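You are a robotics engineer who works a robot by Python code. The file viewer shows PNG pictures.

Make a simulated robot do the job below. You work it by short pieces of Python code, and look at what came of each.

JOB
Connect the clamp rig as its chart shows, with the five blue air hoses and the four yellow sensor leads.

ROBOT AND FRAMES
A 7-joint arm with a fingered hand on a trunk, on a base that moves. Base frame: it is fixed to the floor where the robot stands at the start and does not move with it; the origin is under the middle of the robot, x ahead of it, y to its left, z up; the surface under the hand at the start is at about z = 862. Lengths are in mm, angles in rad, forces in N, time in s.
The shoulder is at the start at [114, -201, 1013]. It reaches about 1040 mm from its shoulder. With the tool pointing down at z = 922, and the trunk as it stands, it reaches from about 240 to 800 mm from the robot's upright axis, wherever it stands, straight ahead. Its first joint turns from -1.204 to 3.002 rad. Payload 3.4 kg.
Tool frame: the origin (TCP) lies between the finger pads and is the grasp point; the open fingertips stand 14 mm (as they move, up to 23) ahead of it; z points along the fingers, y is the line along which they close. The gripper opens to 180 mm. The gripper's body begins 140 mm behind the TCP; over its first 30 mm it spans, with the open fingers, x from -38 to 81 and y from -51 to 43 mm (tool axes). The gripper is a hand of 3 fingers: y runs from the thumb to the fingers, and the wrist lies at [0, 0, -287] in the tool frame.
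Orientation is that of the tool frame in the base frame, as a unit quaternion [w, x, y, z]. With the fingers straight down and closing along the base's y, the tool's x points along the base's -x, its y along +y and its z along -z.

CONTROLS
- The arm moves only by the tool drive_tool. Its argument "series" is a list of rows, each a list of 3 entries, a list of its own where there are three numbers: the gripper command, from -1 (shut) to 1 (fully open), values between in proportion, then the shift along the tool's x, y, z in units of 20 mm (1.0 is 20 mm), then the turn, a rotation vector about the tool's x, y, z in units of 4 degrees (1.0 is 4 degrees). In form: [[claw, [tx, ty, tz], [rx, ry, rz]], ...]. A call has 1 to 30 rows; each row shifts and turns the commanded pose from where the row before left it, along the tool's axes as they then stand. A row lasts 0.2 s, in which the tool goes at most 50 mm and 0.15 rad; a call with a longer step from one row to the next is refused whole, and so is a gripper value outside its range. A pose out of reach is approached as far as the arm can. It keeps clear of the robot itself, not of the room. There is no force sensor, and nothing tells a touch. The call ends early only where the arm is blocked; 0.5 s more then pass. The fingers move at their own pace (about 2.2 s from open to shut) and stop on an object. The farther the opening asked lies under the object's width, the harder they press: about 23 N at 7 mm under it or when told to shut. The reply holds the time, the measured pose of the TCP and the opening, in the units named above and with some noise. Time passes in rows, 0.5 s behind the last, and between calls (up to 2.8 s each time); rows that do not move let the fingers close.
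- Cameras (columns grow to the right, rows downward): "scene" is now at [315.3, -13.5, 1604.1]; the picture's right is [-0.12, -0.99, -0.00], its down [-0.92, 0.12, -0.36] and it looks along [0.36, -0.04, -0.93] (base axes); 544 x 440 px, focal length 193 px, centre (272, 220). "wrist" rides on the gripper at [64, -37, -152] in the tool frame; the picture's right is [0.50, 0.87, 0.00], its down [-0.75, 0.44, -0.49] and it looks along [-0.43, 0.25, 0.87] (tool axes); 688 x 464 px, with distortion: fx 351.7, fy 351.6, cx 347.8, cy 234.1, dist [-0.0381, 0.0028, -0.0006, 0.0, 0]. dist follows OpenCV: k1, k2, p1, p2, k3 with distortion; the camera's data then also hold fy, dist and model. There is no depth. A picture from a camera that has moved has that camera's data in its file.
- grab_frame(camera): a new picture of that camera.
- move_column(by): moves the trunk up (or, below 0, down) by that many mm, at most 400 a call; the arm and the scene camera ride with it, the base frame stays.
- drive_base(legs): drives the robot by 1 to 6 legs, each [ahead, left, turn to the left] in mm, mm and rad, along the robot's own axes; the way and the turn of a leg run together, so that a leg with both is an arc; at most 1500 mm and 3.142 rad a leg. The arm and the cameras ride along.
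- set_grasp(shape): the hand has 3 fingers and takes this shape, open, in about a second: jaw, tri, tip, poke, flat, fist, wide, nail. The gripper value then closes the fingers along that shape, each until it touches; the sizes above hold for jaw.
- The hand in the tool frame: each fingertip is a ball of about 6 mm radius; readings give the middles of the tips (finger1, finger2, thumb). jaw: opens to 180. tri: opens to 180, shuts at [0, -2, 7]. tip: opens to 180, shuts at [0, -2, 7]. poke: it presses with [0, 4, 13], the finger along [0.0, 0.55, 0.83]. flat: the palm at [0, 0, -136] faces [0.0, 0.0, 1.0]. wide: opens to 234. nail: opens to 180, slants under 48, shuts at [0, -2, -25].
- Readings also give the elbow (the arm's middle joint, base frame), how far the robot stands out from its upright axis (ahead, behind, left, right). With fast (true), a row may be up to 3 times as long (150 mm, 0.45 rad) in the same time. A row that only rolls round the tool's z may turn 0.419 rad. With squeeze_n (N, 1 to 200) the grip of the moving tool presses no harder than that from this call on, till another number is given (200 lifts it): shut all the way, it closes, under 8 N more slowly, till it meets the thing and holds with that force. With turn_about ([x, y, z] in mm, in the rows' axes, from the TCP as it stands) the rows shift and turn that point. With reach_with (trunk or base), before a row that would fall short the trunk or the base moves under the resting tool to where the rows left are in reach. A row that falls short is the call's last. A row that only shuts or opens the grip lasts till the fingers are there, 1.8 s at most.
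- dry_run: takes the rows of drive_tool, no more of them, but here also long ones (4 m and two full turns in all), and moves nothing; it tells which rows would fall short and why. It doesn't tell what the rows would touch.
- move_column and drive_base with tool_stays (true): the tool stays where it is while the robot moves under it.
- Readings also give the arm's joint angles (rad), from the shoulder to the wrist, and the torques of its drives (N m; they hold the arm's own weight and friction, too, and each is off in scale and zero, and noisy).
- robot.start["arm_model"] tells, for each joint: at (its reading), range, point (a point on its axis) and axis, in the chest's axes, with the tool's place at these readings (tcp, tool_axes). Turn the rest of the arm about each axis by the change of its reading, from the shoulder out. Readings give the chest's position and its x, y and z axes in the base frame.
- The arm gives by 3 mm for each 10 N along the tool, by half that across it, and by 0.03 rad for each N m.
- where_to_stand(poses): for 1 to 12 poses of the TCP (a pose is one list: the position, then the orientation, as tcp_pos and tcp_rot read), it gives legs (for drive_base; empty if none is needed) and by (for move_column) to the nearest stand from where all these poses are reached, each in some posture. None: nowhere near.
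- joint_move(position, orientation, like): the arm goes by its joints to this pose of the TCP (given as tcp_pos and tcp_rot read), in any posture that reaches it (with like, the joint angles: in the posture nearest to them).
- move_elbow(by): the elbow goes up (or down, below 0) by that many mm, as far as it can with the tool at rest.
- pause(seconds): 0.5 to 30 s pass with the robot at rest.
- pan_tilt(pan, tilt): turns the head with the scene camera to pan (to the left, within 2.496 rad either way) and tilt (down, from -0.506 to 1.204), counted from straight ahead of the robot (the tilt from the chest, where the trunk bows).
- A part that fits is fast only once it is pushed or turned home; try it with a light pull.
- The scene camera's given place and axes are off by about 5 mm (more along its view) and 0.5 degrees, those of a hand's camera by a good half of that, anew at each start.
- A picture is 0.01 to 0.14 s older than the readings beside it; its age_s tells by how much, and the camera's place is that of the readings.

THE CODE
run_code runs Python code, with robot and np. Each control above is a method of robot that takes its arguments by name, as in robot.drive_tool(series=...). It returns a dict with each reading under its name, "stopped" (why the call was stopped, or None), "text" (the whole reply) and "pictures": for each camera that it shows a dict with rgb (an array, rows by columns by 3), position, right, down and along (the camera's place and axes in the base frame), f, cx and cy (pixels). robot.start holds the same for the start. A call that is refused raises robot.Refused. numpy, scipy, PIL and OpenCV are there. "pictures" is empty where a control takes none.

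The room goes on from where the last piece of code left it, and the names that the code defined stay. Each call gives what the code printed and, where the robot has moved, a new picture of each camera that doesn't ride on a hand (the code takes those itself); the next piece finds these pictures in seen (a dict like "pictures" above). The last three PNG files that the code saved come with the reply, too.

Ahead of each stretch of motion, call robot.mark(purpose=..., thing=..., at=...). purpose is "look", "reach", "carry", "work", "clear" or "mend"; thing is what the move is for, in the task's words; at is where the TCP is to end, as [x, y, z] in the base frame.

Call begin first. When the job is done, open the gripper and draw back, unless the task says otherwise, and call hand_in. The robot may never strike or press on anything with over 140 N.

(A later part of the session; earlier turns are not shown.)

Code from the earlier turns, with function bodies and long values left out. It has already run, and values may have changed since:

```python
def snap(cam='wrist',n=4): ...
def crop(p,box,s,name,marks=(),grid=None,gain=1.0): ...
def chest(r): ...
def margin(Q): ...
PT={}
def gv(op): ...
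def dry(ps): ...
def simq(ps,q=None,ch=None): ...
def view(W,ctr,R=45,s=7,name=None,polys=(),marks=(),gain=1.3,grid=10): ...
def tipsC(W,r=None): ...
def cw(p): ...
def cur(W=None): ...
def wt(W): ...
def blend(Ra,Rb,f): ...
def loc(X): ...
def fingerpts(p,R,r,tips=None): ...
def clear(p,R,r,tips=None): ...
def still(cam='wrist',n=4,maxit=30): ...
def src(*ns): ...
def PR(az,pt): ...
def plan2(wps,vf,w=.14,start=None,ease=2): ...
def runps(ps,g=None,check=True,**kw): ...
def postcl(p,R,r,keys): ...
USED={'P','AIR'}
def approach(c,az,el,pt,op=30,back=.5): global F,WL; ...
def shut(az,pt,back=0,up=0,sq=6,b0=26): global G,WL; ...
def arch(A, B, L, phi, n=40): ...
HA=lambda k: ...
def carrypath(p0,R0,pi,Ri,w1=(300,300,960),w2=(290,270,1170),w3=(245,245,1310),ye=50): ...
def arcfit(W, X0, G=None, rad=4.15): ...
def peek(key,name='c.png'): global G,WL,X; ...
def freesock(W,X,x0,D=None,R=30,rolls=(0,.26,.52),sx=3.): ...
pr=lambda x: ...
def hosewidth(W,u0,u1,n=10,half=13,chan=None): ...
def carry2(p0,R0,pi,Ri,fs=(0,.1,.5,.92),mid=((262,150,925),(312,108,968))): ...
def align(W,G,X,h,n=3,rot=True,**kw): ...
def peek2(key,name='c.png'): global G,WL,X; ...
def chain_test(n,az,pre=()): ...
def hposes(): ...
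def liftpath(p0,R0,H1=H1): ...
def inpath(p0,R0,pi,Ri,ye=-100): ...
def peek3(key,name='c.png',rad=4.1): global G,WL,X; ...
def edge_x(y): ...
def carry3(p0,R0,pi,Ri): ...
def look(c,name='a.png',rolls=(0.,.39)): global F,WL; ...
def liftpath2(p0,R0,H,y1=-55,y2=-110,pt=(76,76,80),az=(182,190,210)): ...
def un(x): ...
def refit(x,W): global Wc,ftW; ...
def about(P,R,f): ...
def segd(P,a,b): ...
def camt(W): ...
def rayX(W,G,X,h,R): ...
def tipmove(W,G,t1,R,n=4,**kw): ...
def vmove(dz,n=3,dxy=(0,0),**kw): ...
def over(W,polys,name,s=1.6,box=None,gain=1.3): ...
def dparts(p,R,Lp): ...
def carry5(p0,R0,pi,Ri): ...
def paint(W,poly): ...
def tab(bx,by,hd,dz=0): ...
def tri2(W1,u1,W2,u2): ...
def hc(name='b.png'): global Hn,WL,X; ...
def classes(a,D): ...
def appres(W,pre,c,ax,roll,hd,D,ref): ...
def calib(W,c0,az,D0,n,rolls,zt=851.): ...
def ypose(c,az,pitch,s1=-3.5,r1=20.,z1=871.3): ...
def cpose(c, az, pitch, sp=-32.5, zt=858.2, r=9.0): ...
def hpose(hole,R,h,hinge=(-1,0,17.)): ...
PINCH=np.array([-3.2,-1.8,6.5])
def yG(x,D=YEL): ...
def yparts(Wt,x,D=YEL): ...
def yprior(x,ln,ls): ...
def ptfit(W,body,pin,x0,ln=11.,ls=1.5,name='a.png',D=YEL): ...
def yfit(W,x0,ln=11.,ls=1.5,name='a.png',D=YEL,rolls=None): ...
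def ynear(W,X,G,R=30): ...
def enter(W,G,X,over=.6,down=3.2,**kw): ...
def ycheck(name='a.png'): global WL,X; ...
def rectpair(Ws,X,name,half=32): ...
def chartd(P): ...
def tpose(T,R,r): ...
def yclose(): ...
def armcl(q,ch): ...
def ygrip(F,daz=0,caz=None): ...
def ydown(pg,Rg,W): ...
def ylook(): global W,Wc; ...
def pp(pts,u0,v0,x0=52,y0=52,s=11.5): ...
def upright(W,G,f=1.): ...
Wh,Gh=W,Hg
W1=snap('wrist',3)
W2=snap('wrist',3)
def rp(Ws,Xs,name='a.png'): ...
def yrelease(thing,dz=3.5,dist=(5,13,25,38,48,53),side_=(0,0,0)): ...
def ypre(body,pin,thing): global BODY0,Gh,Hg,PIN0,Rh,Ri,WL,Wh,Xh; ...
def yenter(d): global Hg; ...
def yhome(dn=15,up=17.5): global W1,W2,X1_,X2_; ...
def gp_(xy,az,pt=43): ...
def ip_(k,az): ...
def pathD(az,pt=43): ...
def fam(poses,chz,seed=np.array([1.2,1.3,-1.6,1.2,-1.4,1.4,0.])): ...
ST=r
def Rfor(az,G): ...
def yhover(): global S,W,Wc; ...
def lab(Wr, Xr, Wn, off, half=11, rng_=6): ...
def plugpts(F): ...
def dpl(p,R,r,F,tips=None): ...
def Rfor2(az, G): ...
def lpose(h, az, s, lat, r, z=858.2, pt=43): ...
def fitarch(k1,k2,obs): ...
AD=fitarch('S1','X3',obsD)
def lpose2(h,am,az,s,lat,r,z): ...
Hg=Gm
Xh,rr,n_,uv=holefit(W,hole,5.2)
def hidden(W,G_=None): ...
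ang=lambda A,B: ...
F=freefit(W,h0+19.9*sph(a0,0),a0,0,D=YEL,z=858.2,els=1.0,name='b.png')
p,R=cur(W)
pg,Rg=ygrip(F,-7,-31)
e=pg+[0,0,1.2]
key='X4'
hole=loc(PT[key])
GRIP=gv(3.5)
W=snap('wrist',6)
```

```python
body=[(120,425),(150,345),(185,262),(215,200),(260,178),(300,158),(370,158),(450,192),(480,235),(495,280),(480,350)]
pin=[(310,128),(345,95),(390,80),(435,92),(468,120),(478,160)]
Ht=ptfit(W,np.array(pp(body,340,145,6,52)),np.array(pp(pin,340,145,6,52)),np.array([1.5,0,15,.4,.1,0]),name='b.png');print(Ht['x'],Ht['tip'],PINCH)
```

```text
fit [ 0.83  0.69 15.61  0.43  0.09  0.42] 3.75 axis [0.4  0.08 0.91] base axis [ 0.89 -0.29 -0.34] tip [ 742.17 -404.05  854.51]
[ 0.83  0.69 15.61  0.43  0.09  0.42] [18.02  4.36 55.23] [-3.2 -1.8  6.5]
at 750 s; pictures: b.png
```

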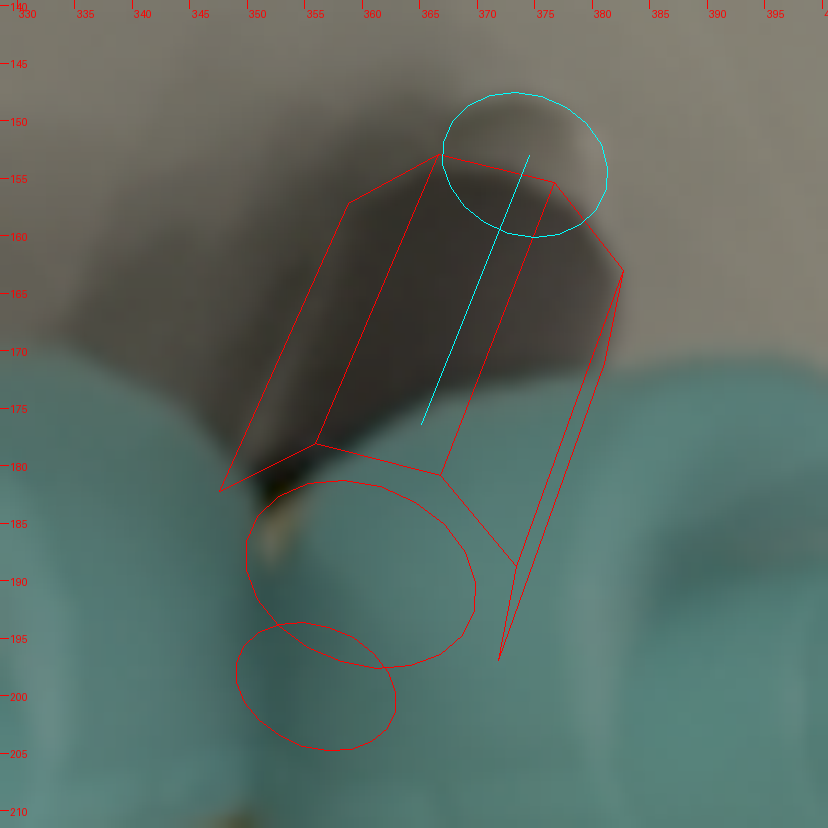

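```python
p,R=cur(W);Gm=yG(np.array([1.4,1.0,15.5,.54,.26,0.]));ch=chest(ST)
print(loc(PT['S4']),hole)
for az in (275,285,295):
    Ri=Rfor2(az,Gm); ph=hole+[0,0,22]-Ri@Gm['tip']
    wps=[(p+[-4,-2,42],blend(R,Ri,.1)),([668,-372,995],blend(R,Ri,.45)),([622,-310,1042],blend(R,Ri,.88)),(ph+[3,-14,66],Ri),(ph+[0,-1,32],Ri),(ph,Ri)]
    ps=plan2(wps,lambda p,f:20 if f<.1 else(30 if f<.7 else 18),w=.12,start=(p,R))
    pl=ph-[0,0,42]
    Q=simq(ps+[(pl,Ri)])
    print(az,len(ps),ph.round(0),dry(ps+[(pl,Ri)])[:60],round(min(margin(q) for q,_,_ in Q),2),Q[-1][0].round(2),'arm',min(armcl(q,ch) for q,_,_ in Q),'chart',min(chartd(fingerpts(a,Ra,6)) for a,Ra in ps).round(0))
    print('   low',clear(pl,Ri,6),postcl(pl,Ri,18,['X3','S2']),'archD',dparts(pl,Ri,AD),dparts(ph,Ri,AD))
for a,Ra in ps[::2]: print(a.round(0),(Ra@Gm['ax']).round(2),Ra[:,2].round(2))
```

```text
[ 355.69 -207.89  893.21] [ 589.34 -239.61  892.58]
275 22 [ 590. -246.  972.] every row is in reach
fingertips at the last pose, as now be 0.27 [ 1.08  1.28 -1.41  1.11 -1.01  1.35 -0.75] arm 133.0 chart 27.0
   low {'X': 22.0} {} archD [43, 31, 30, 101, 155] [46, 39, 33, 115, 166]
285 21 [ 591. -246.  972.] every row is in reach
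fingertips at the last pose, as now be 0.27 [ 1.16  1.21 -1.48  1.01 -1.03  1.46 -0.91] arm 113.0 chart 27.0
   low {'X': 22.0} {'X3': 19.6} archD [43, 34, 28, 97, 148] [45, 41, 31, 113, 160]
295 21 [ 592. -245.  972.] every row is in reach
fingertips at the last pose, as now be 0.25 [ 1.24  1.13 -1.58  0.91 -1.04  1.55 -1.08] arm 93.0 chart 27.0
   low {'X': 22.0, 'chart': 31.9} {'X3': 16.7} archD [42, 36, 27, 93, 141] [44, 43, 29, 109, 153]
[ 692. -386.  880.] [ 0.9  -0.38 -0.21] [ 0.66 -0.31 -0.68]
[ 690. -386.  898.] [ 0.87 -0.4  -0.28] [ 0.61 -0.3  -0.73]
[ 683. -384.  937.] [ 0.79 -0.43 -0.44] [ 0.49 -0.24 -0.84]
[ 675. -377.  969.] [ 0.67 -0.42 -0.61] [ 0.34 -0.15 -0.93]
[ 663. -364.  995.] [ 0.54 -0.38 -0.75] [ 0.19 -0.04 -0.98]
[ 649. -346. 1014.] [ 0.38 -0.31 -0.87] [ 0.05  0.1  -0.99]
[ 632. -323. 1030.] [ 0.23 -0.2  -0.95] [-0.07  0.24 -0.97]
[ 611. -290. 1040.] [ 0.07 -0.07 -0.99] [-0.18  0.39 -0.9 ]
[ 594. -254. 1023.] [ 0. -0. -1.] [-0.22  0.47 -0.86]
[ 592. -246.  989.] [-0.  0. -1.] [-0.22  0.47 -0.86]
[ 592. -245.  972.] [-0.  0. -1.] [-0.22  0.47 -0.86]
at 750 s; pictures: scene
```

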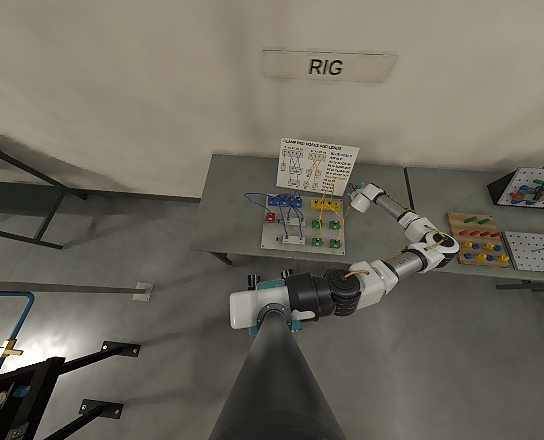

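```python
az=280;Ri=Rfor2(az,Gm); ph=hole+[0,0,24]-Ri@Gm['tip']
wps=[(p+[-4,-1,42],blend(R,Ri,.1)),([665,-368,995],blend(R,Ri,.45)),([621,-310,1042],blend(R,Ri,.88)),(ph+[3,-14,66],Ri),(ph+[0,-1,32],Ri),(ph,Ri)]
ps=plan2(wps,lambda p,f:18 if f<.1 else(28 if f<.7 else 18),w=.115,start=(p,R))
robot.mark(purpose='carry',thing='yellow sensor lead X4-S4, plug to X4',at=ph.tolist())
runps(ps,[GRIP]*2+[-1]*(len(ps)-3),squeeze_n=12); yhover()
```

```text
t 754.6 tcp [590.5, -245.8, 973.5] open 4.1 tips [[3.2, 1.6, 4.5], [-5.1, 4.1, 7.1], [0.1, -6.5, 5.8]] 
  q [1.084, 1.281, -1.269, 1.131, -1.098, 1.496, -0.754] tq [15.96, 10.36, 9.03, -0.25, 1.03, 0.27, -0.17] elbow [258.6, -395.4, 1271.1] stop None
  rows 21 err [-0.26  0.17 -0.59] [ 0.12 -0.09  0.6 ]
at 762 s; pictures: scene, b.png, s.png, a.png
```

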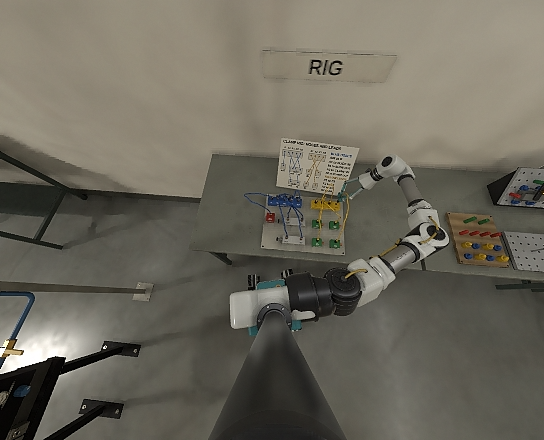

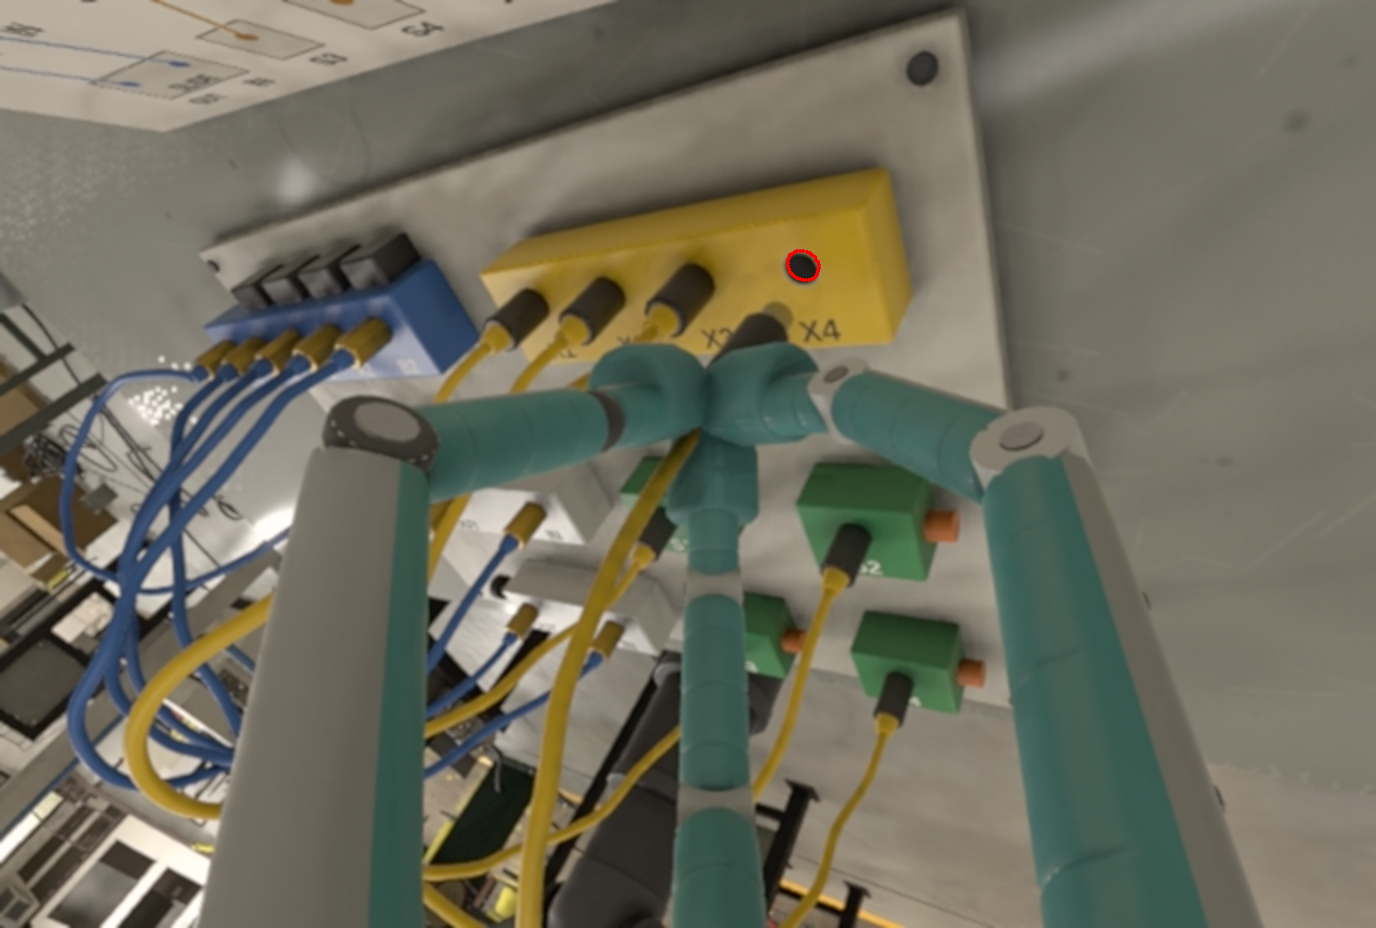

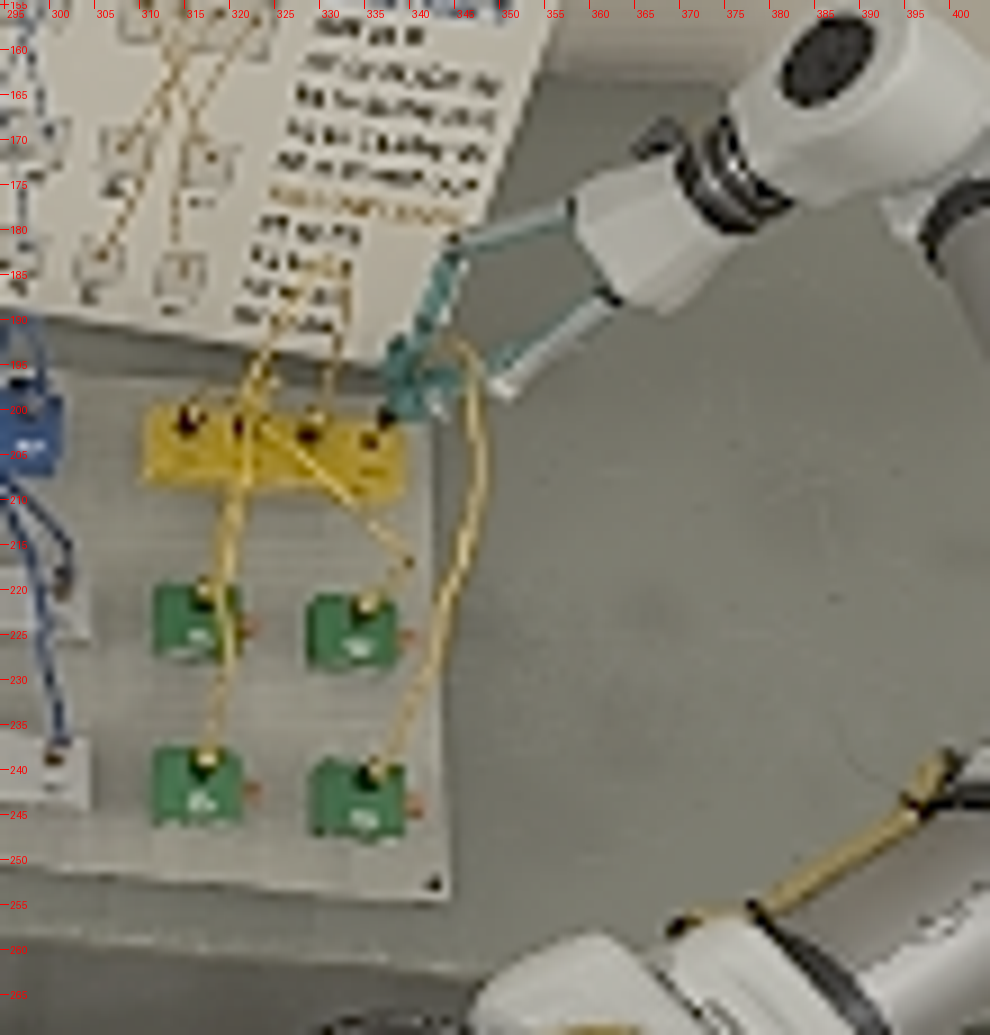

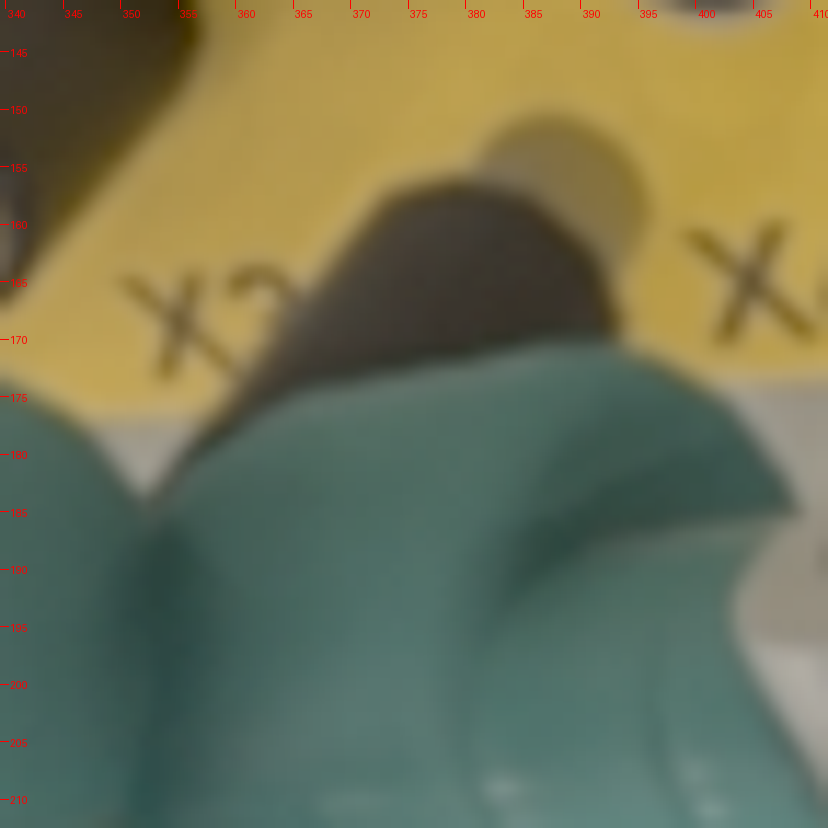

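```python
body=[(185,452),(235,388),(290,315),(340,243),(380,196),(420,182),(465,178),(530,194),(570,228),(600,266),(620,325)]
pin=[(475,163),(505,127),(550,113),(600,128),(635,163),(650,205),(638,248)]
ypre(body,pin,'yellow sensor lead X4-S4, plug into X4')
```

```text
[ 588.46 -238.63  892.58] 5.314154040930186 36 [-0.87  0.98  0.  ]
fit [ 0.95  1.59 15.31  0.57  0.29  0.81] 1.53 axis [0.48 0.25 0.84] base axis [-0.01 -0.03 -1.  ] tip [ 586.91 -239.98  916.85]
[-0.09  0.53 -0.84]
t 763.6 tcp [594.3, -250.4, 957.2] open 4.0 tips [[3.2, 1.6, 4.5], [-5.0, 3.9, 6.5], [0.1, -6.5, 5.8]] 
  q [1.045, 1.265, -1.269, 1.082, -1.066, 1.471, -0.81] tq [16.81, 10.95, 8.93, -0.04, 0.97, 0.37, -0.1] elbow [261.4, -394.6, 1264.6] stop None
track [ 2.  -2.5  0. ] F [0. 0. 0.]
tip-hole [ 2.93 -4.01  7.25] axis [ 0.   -0.01 -1.  ]
at 766 s; pictures: scene, b.png, a.png
```

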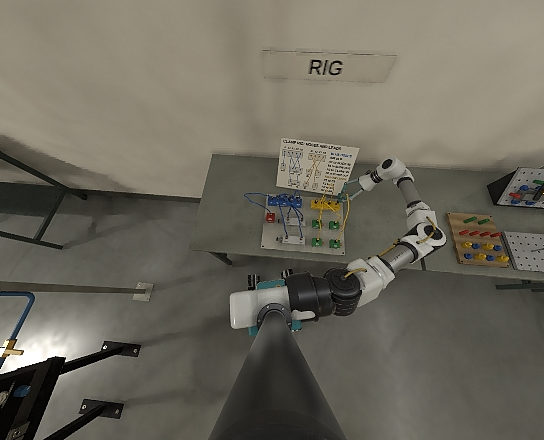

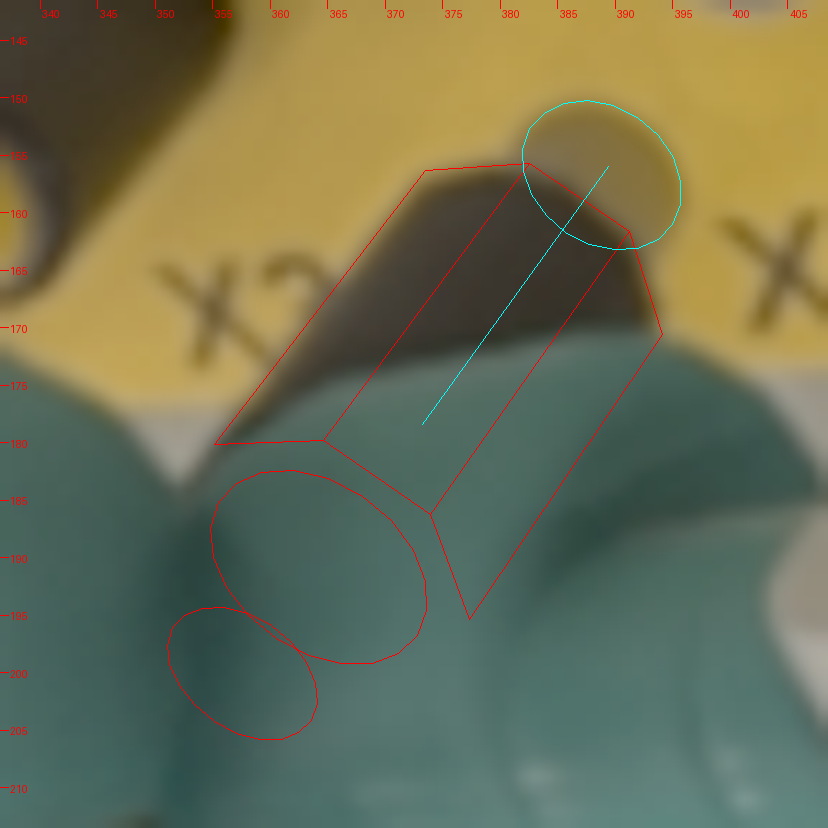

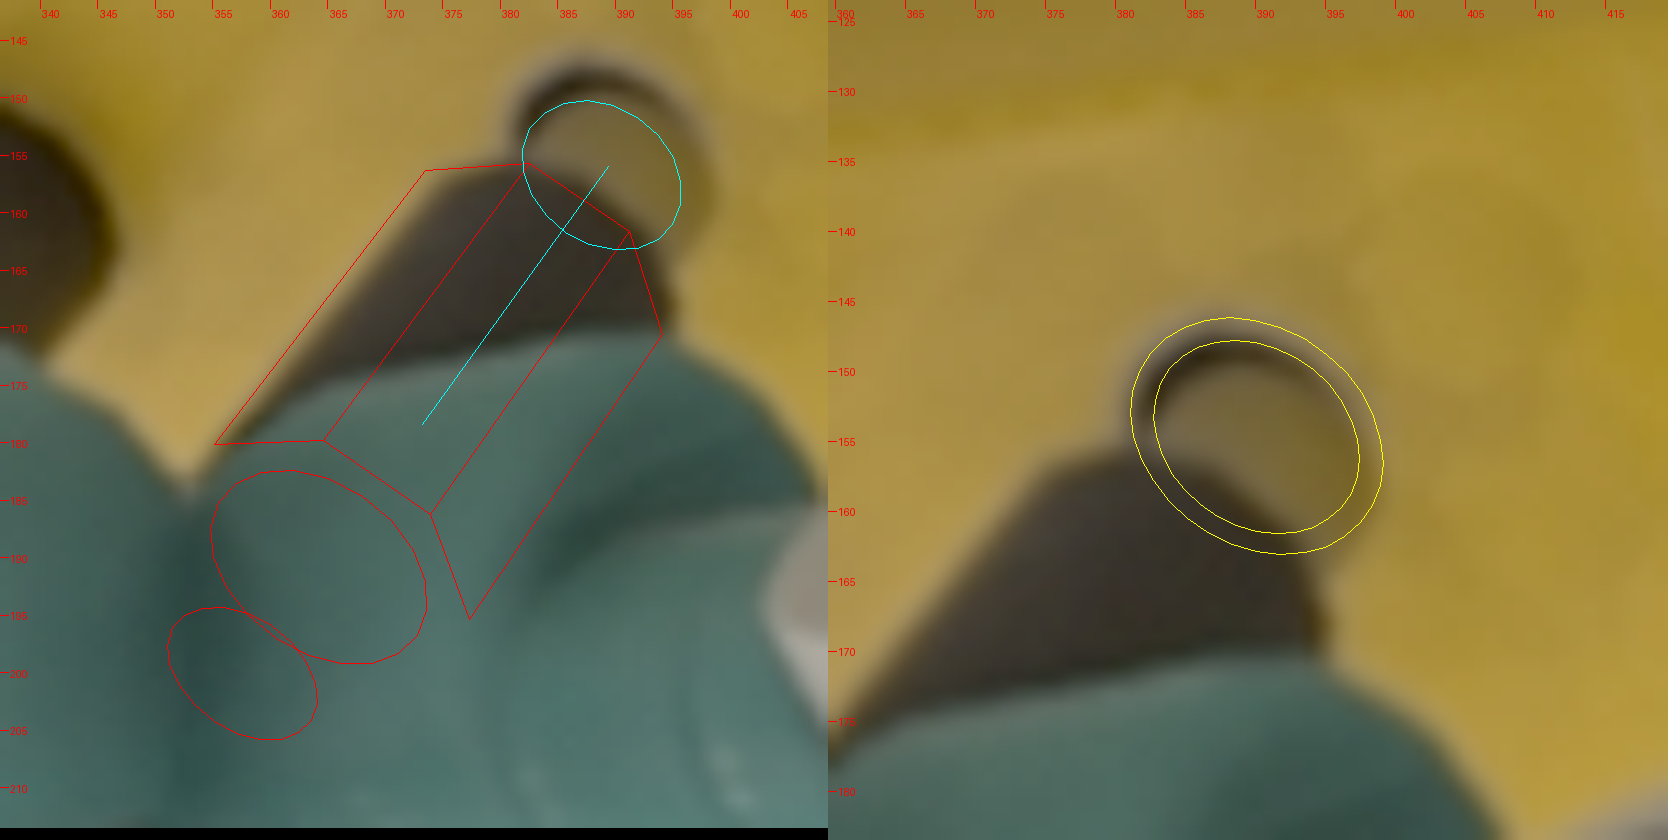

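```python
yenter(np.array([2.1,-.2]))
```

```text
fit [ 1.53  2.4  15.14  0.58  0.3   0.03] 1.6 axis [0.48 0.25 0.84] base axis [ 0.   -0.01 -1.  ] tip [ 593.13 -246.37  899.5 ]
t 767.1 tcp [591.7, -244.9, 948.8] open 4.0 tips [[1.8, 1.6, 5.3], [-5.0, 3.9, 6.5], [0.1, -6.5, 5.8]] 
  q [1.025, 1.267, -1.271, 1.098, -1.059, 1.445, -0.808] tq [14.36, 11.29, 7.98, -0.57, 0.44, 0.22, -0.18] elbow [258.5, -391.4, 1261.0] stop None
track [ 1.25 -1.5   0.  ] F [0.13 0.52 2.71]
tip-hole [-0.5  -0.15 -2.19] axis [ 0.   -0.01 -1.  ]
at 767 s; pictures: scene, b.png, a.png
```

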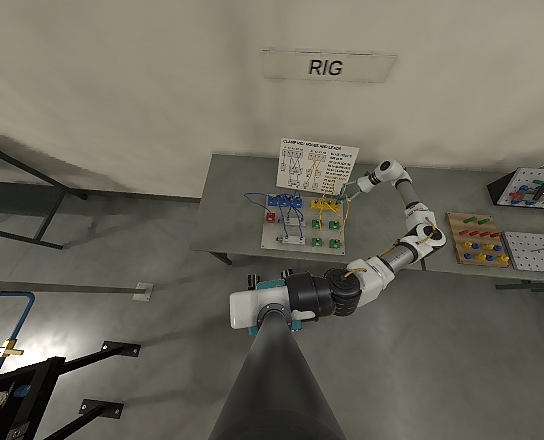

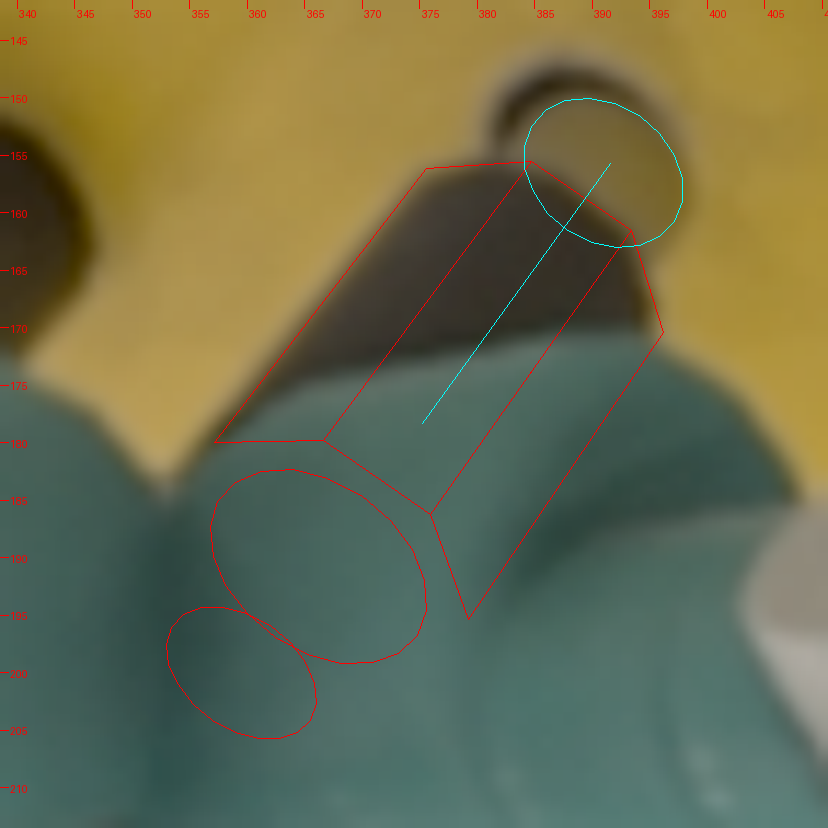

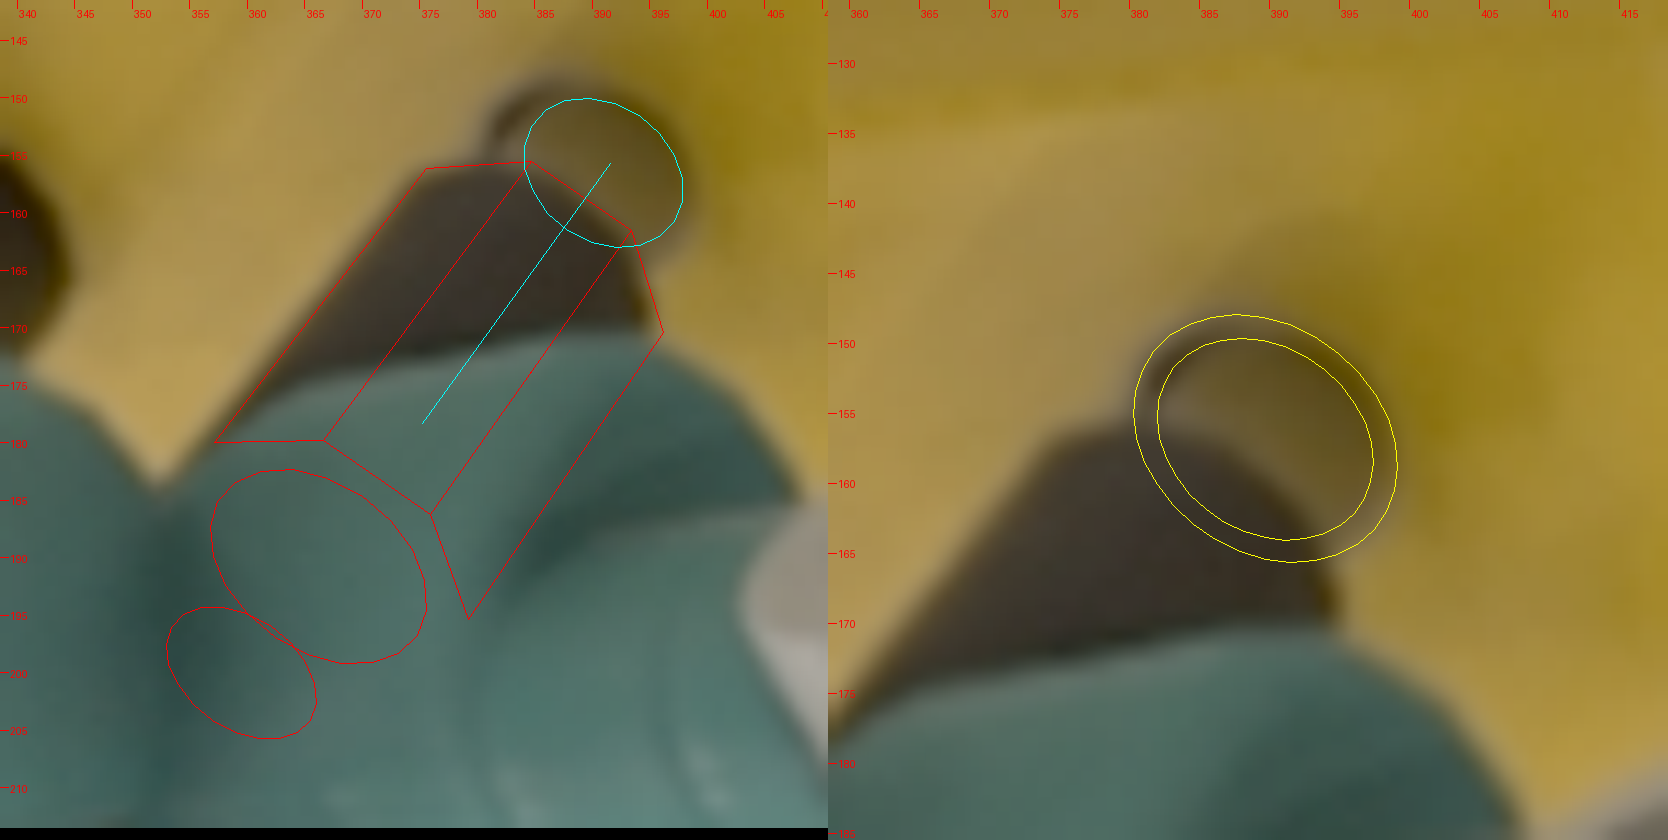

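```python
vmove(-8,3,squeeze_n=20);ycheck()
```

```text
t 768.0 tcp [590.8, -245.6, 941.6] open 4.3 tips [[2.0, 1.0, 5.3], [-4.5, 3.0, 5.3], [0.1, -6.5, 5.8]] 
  q [1.014, 1.26, -1.271, 1.087, -1.056, 1.436, -0.82] tq [13.13, 11.04, 6.66, -0.91, -0.02, 0.0, -0.18] elbow [258.1, -388.7, 1257.3] stop None
track [0.25 0.   0.  ] F [-0.08  0.53  5.49]
tip-hole [ 0.81 -0.65 -7.47] axis [ 0.01 -0.01 -1.  ]
at 768 s; pictures: scene, a.png
```

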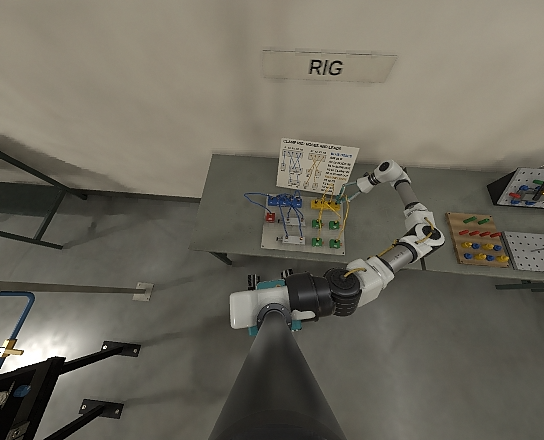

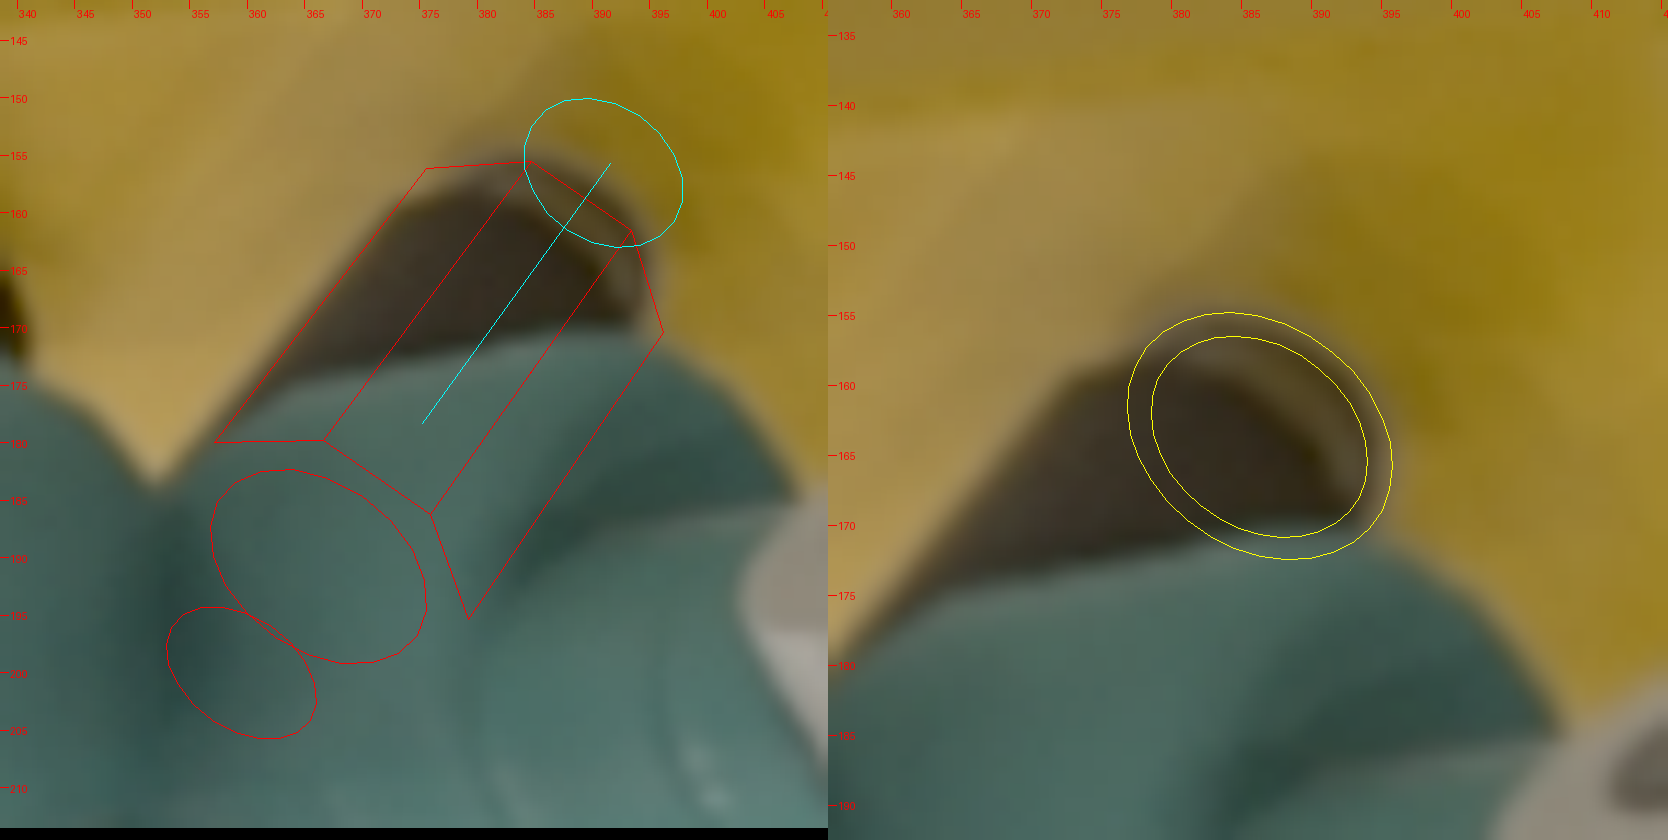

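```python
yhome(15,17)
```

```text
t 769.2 tcp [591.6, -245.8, 934.1] open 6.0 tips [[2.3, 1.4, 3.5], [-4.5, 3.0, 5.3], [0.1, -6.5, 5.8]] 
  q [0.998, 1.248, -1.271, 1.065, -1.047, 1.428, -0.841] tq [7.71, 8.59, 2.49, -1.09, -1.99, -0.75, -0.16] elbow [264.7, -391.1, 1252.9] stop None
push [-0.71 -0.85 17.18] [ -0.36  -4.96 -16.98]
t 770.8 tcp [591.9, -244.4, 937.6] open 4.0 tips [[1.4, 0.6, 5.5], [-4.5, 3.0, 5.3], [-0.1, -6.1, 5.9]] 
  q [1.009, 1.26, -1.267, 1.096, -1.065, 1.433, -0.813] tq [19.17, 12.53, 11.47, 0.52, 2.31, 0.41, -0.08] elbow [259.9, -393.1, 1258.0] stop None
pull [-0.62  0.12 -6.17] [  0.23  -0.64 -10.95]
at 771 s; pictures: scene, a.png
```

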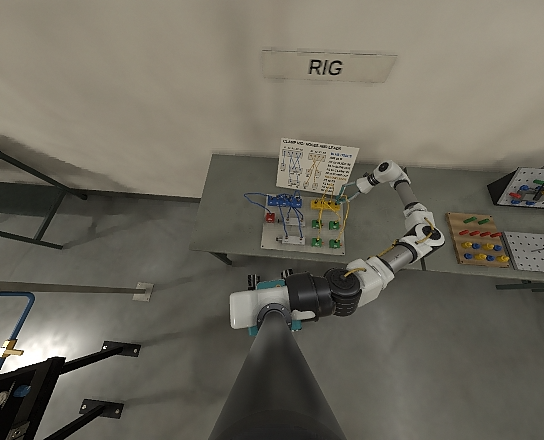

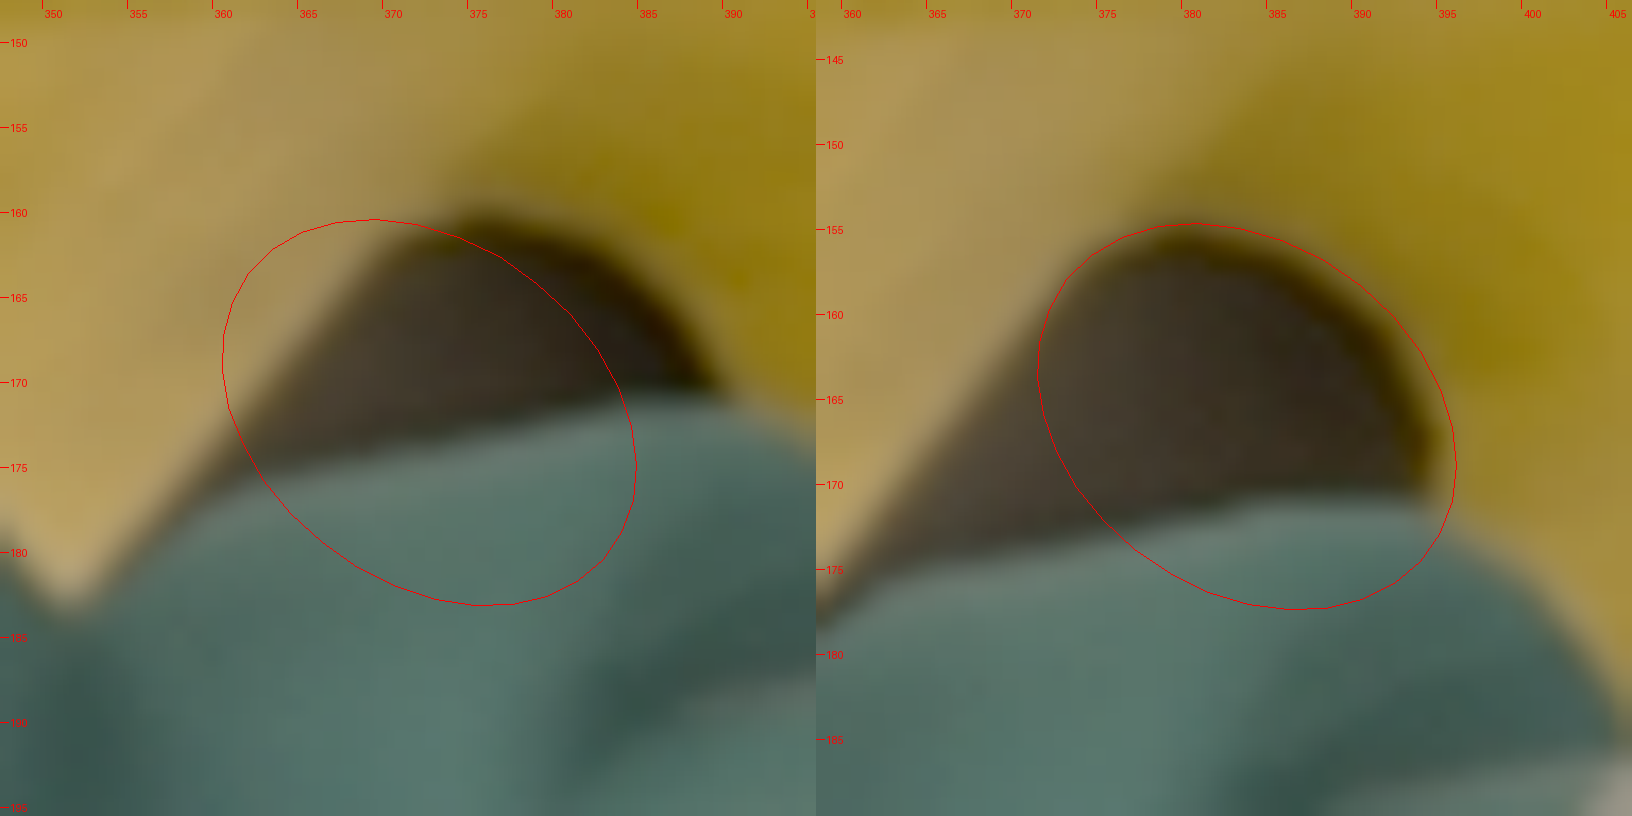

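```python
rectpair([Wh,W1,W2],Xh,'b.png')
W=snap('wrist',4);S=snap('scene',8)
over(cw(W),[],'a.png',s=2,gain=1.4)
crop(S,(295,155,405,270),9,None,gain=1.4,grid=5).save('s.png')
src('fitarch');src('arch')
```

```text
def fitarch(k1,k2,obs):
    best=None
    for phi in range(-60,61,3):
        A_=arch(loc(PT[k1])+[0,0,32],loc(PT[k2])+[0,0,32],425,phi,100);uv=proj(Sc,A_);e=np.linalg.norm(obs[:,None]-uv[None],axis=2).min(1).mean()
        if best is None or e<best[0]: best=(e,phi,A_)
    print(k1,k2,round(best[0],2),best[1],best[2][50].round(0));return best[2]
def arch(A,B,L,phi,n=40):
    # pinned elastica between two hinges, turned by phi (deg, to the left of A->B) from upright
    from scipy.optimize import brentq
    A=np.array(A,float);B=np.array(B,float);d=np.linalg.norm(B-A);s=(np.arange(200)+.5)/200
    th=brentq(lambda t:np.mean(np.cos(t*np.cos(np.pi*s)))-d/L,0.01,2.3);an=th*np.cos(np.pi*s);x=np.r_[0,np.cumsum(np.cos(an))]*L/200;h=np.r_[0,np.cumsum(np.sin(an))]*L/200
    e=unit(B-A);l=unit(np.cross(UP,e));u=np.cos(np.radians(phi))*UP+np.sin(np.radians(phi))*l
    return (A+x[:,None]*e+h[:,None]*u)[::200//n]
at 771 s; pictures: b.png, a.png, s.png
```

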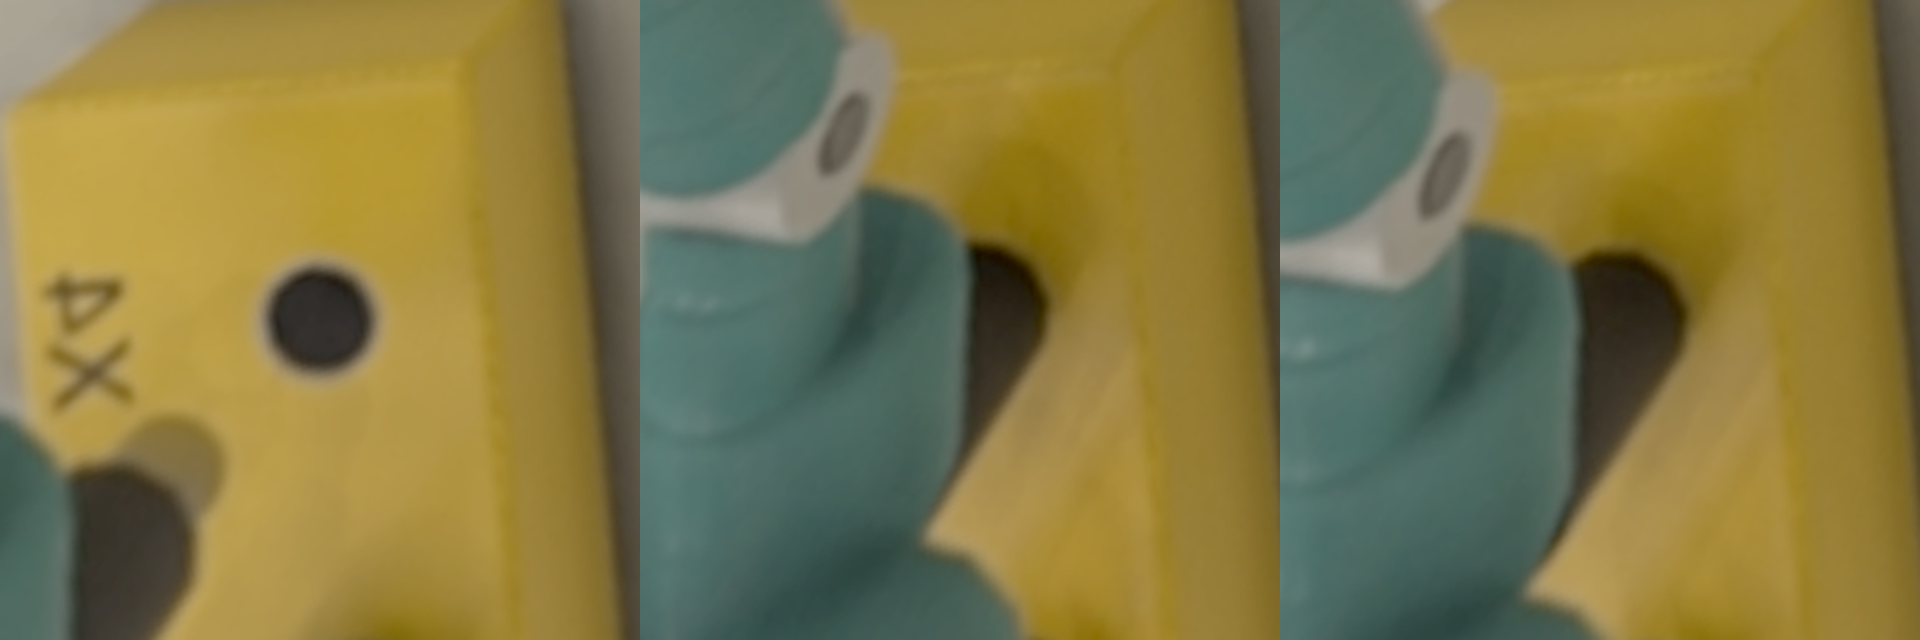

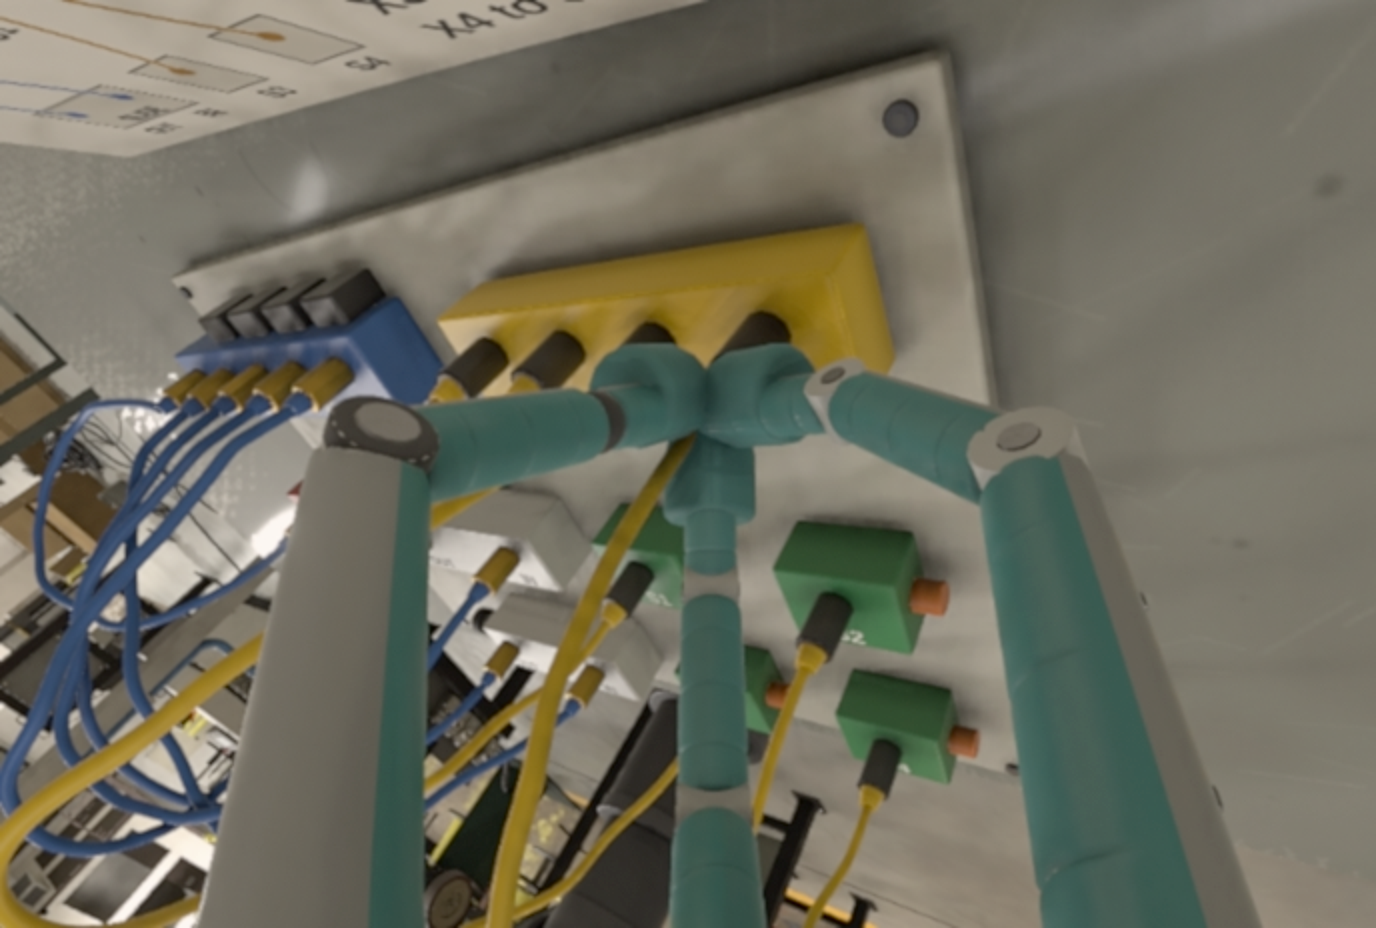

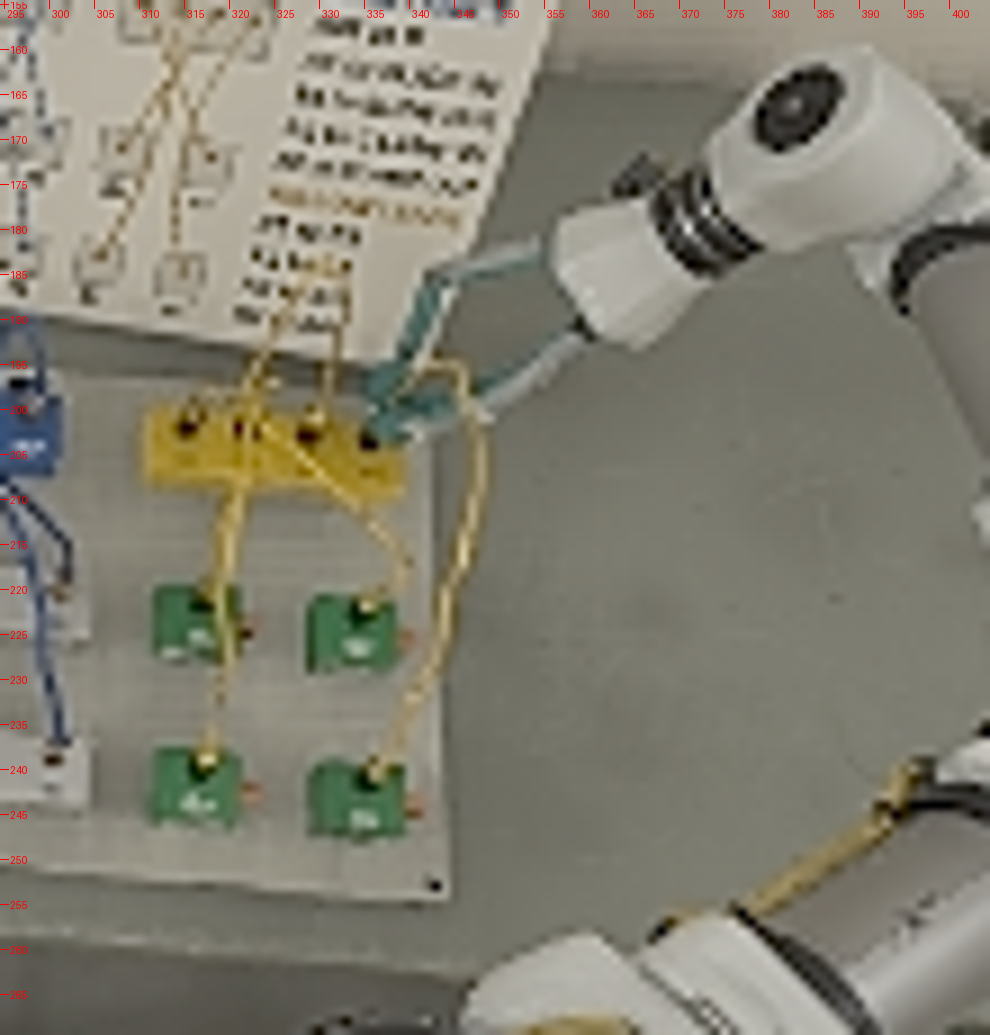

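```python
USED.add('X4')
yrelease('yellow sensor lead X4-S4',dz=3.5,dist=(5,13,24,36,46,52),side_=(2,-28,0))
W=snap('wrist',6);S=snap('scene',12)
over(cw(W),[],'a.png',s=2,gain=1.4)
crop(S,(235,150,405,270),8,None,gain=1.4,grid=10).save('s.png')
```

```text
t 773.0 tcp [597.5, -300.5, 980.0] open 24.0 tips [[16.0, 9.1, 7.6], [-15.1, 8.1, 7.8], [0.3, -18.3, 6.5]] 
  q [1.087, 1.258, -1.241, 0.93, -1.089, 1.592, -0.906] tq [16.72, 10.9, 8.27, -0.61, 0.95, 0.46, -0.15] elbow [264.9, -390.4, 1267.1] stop None
  rows 9 err [-0.68 -0.73  1.9 ] [ 0.2  -0.06 -0.19]
at 773 s; pictures: scene, a.png, s.png
```

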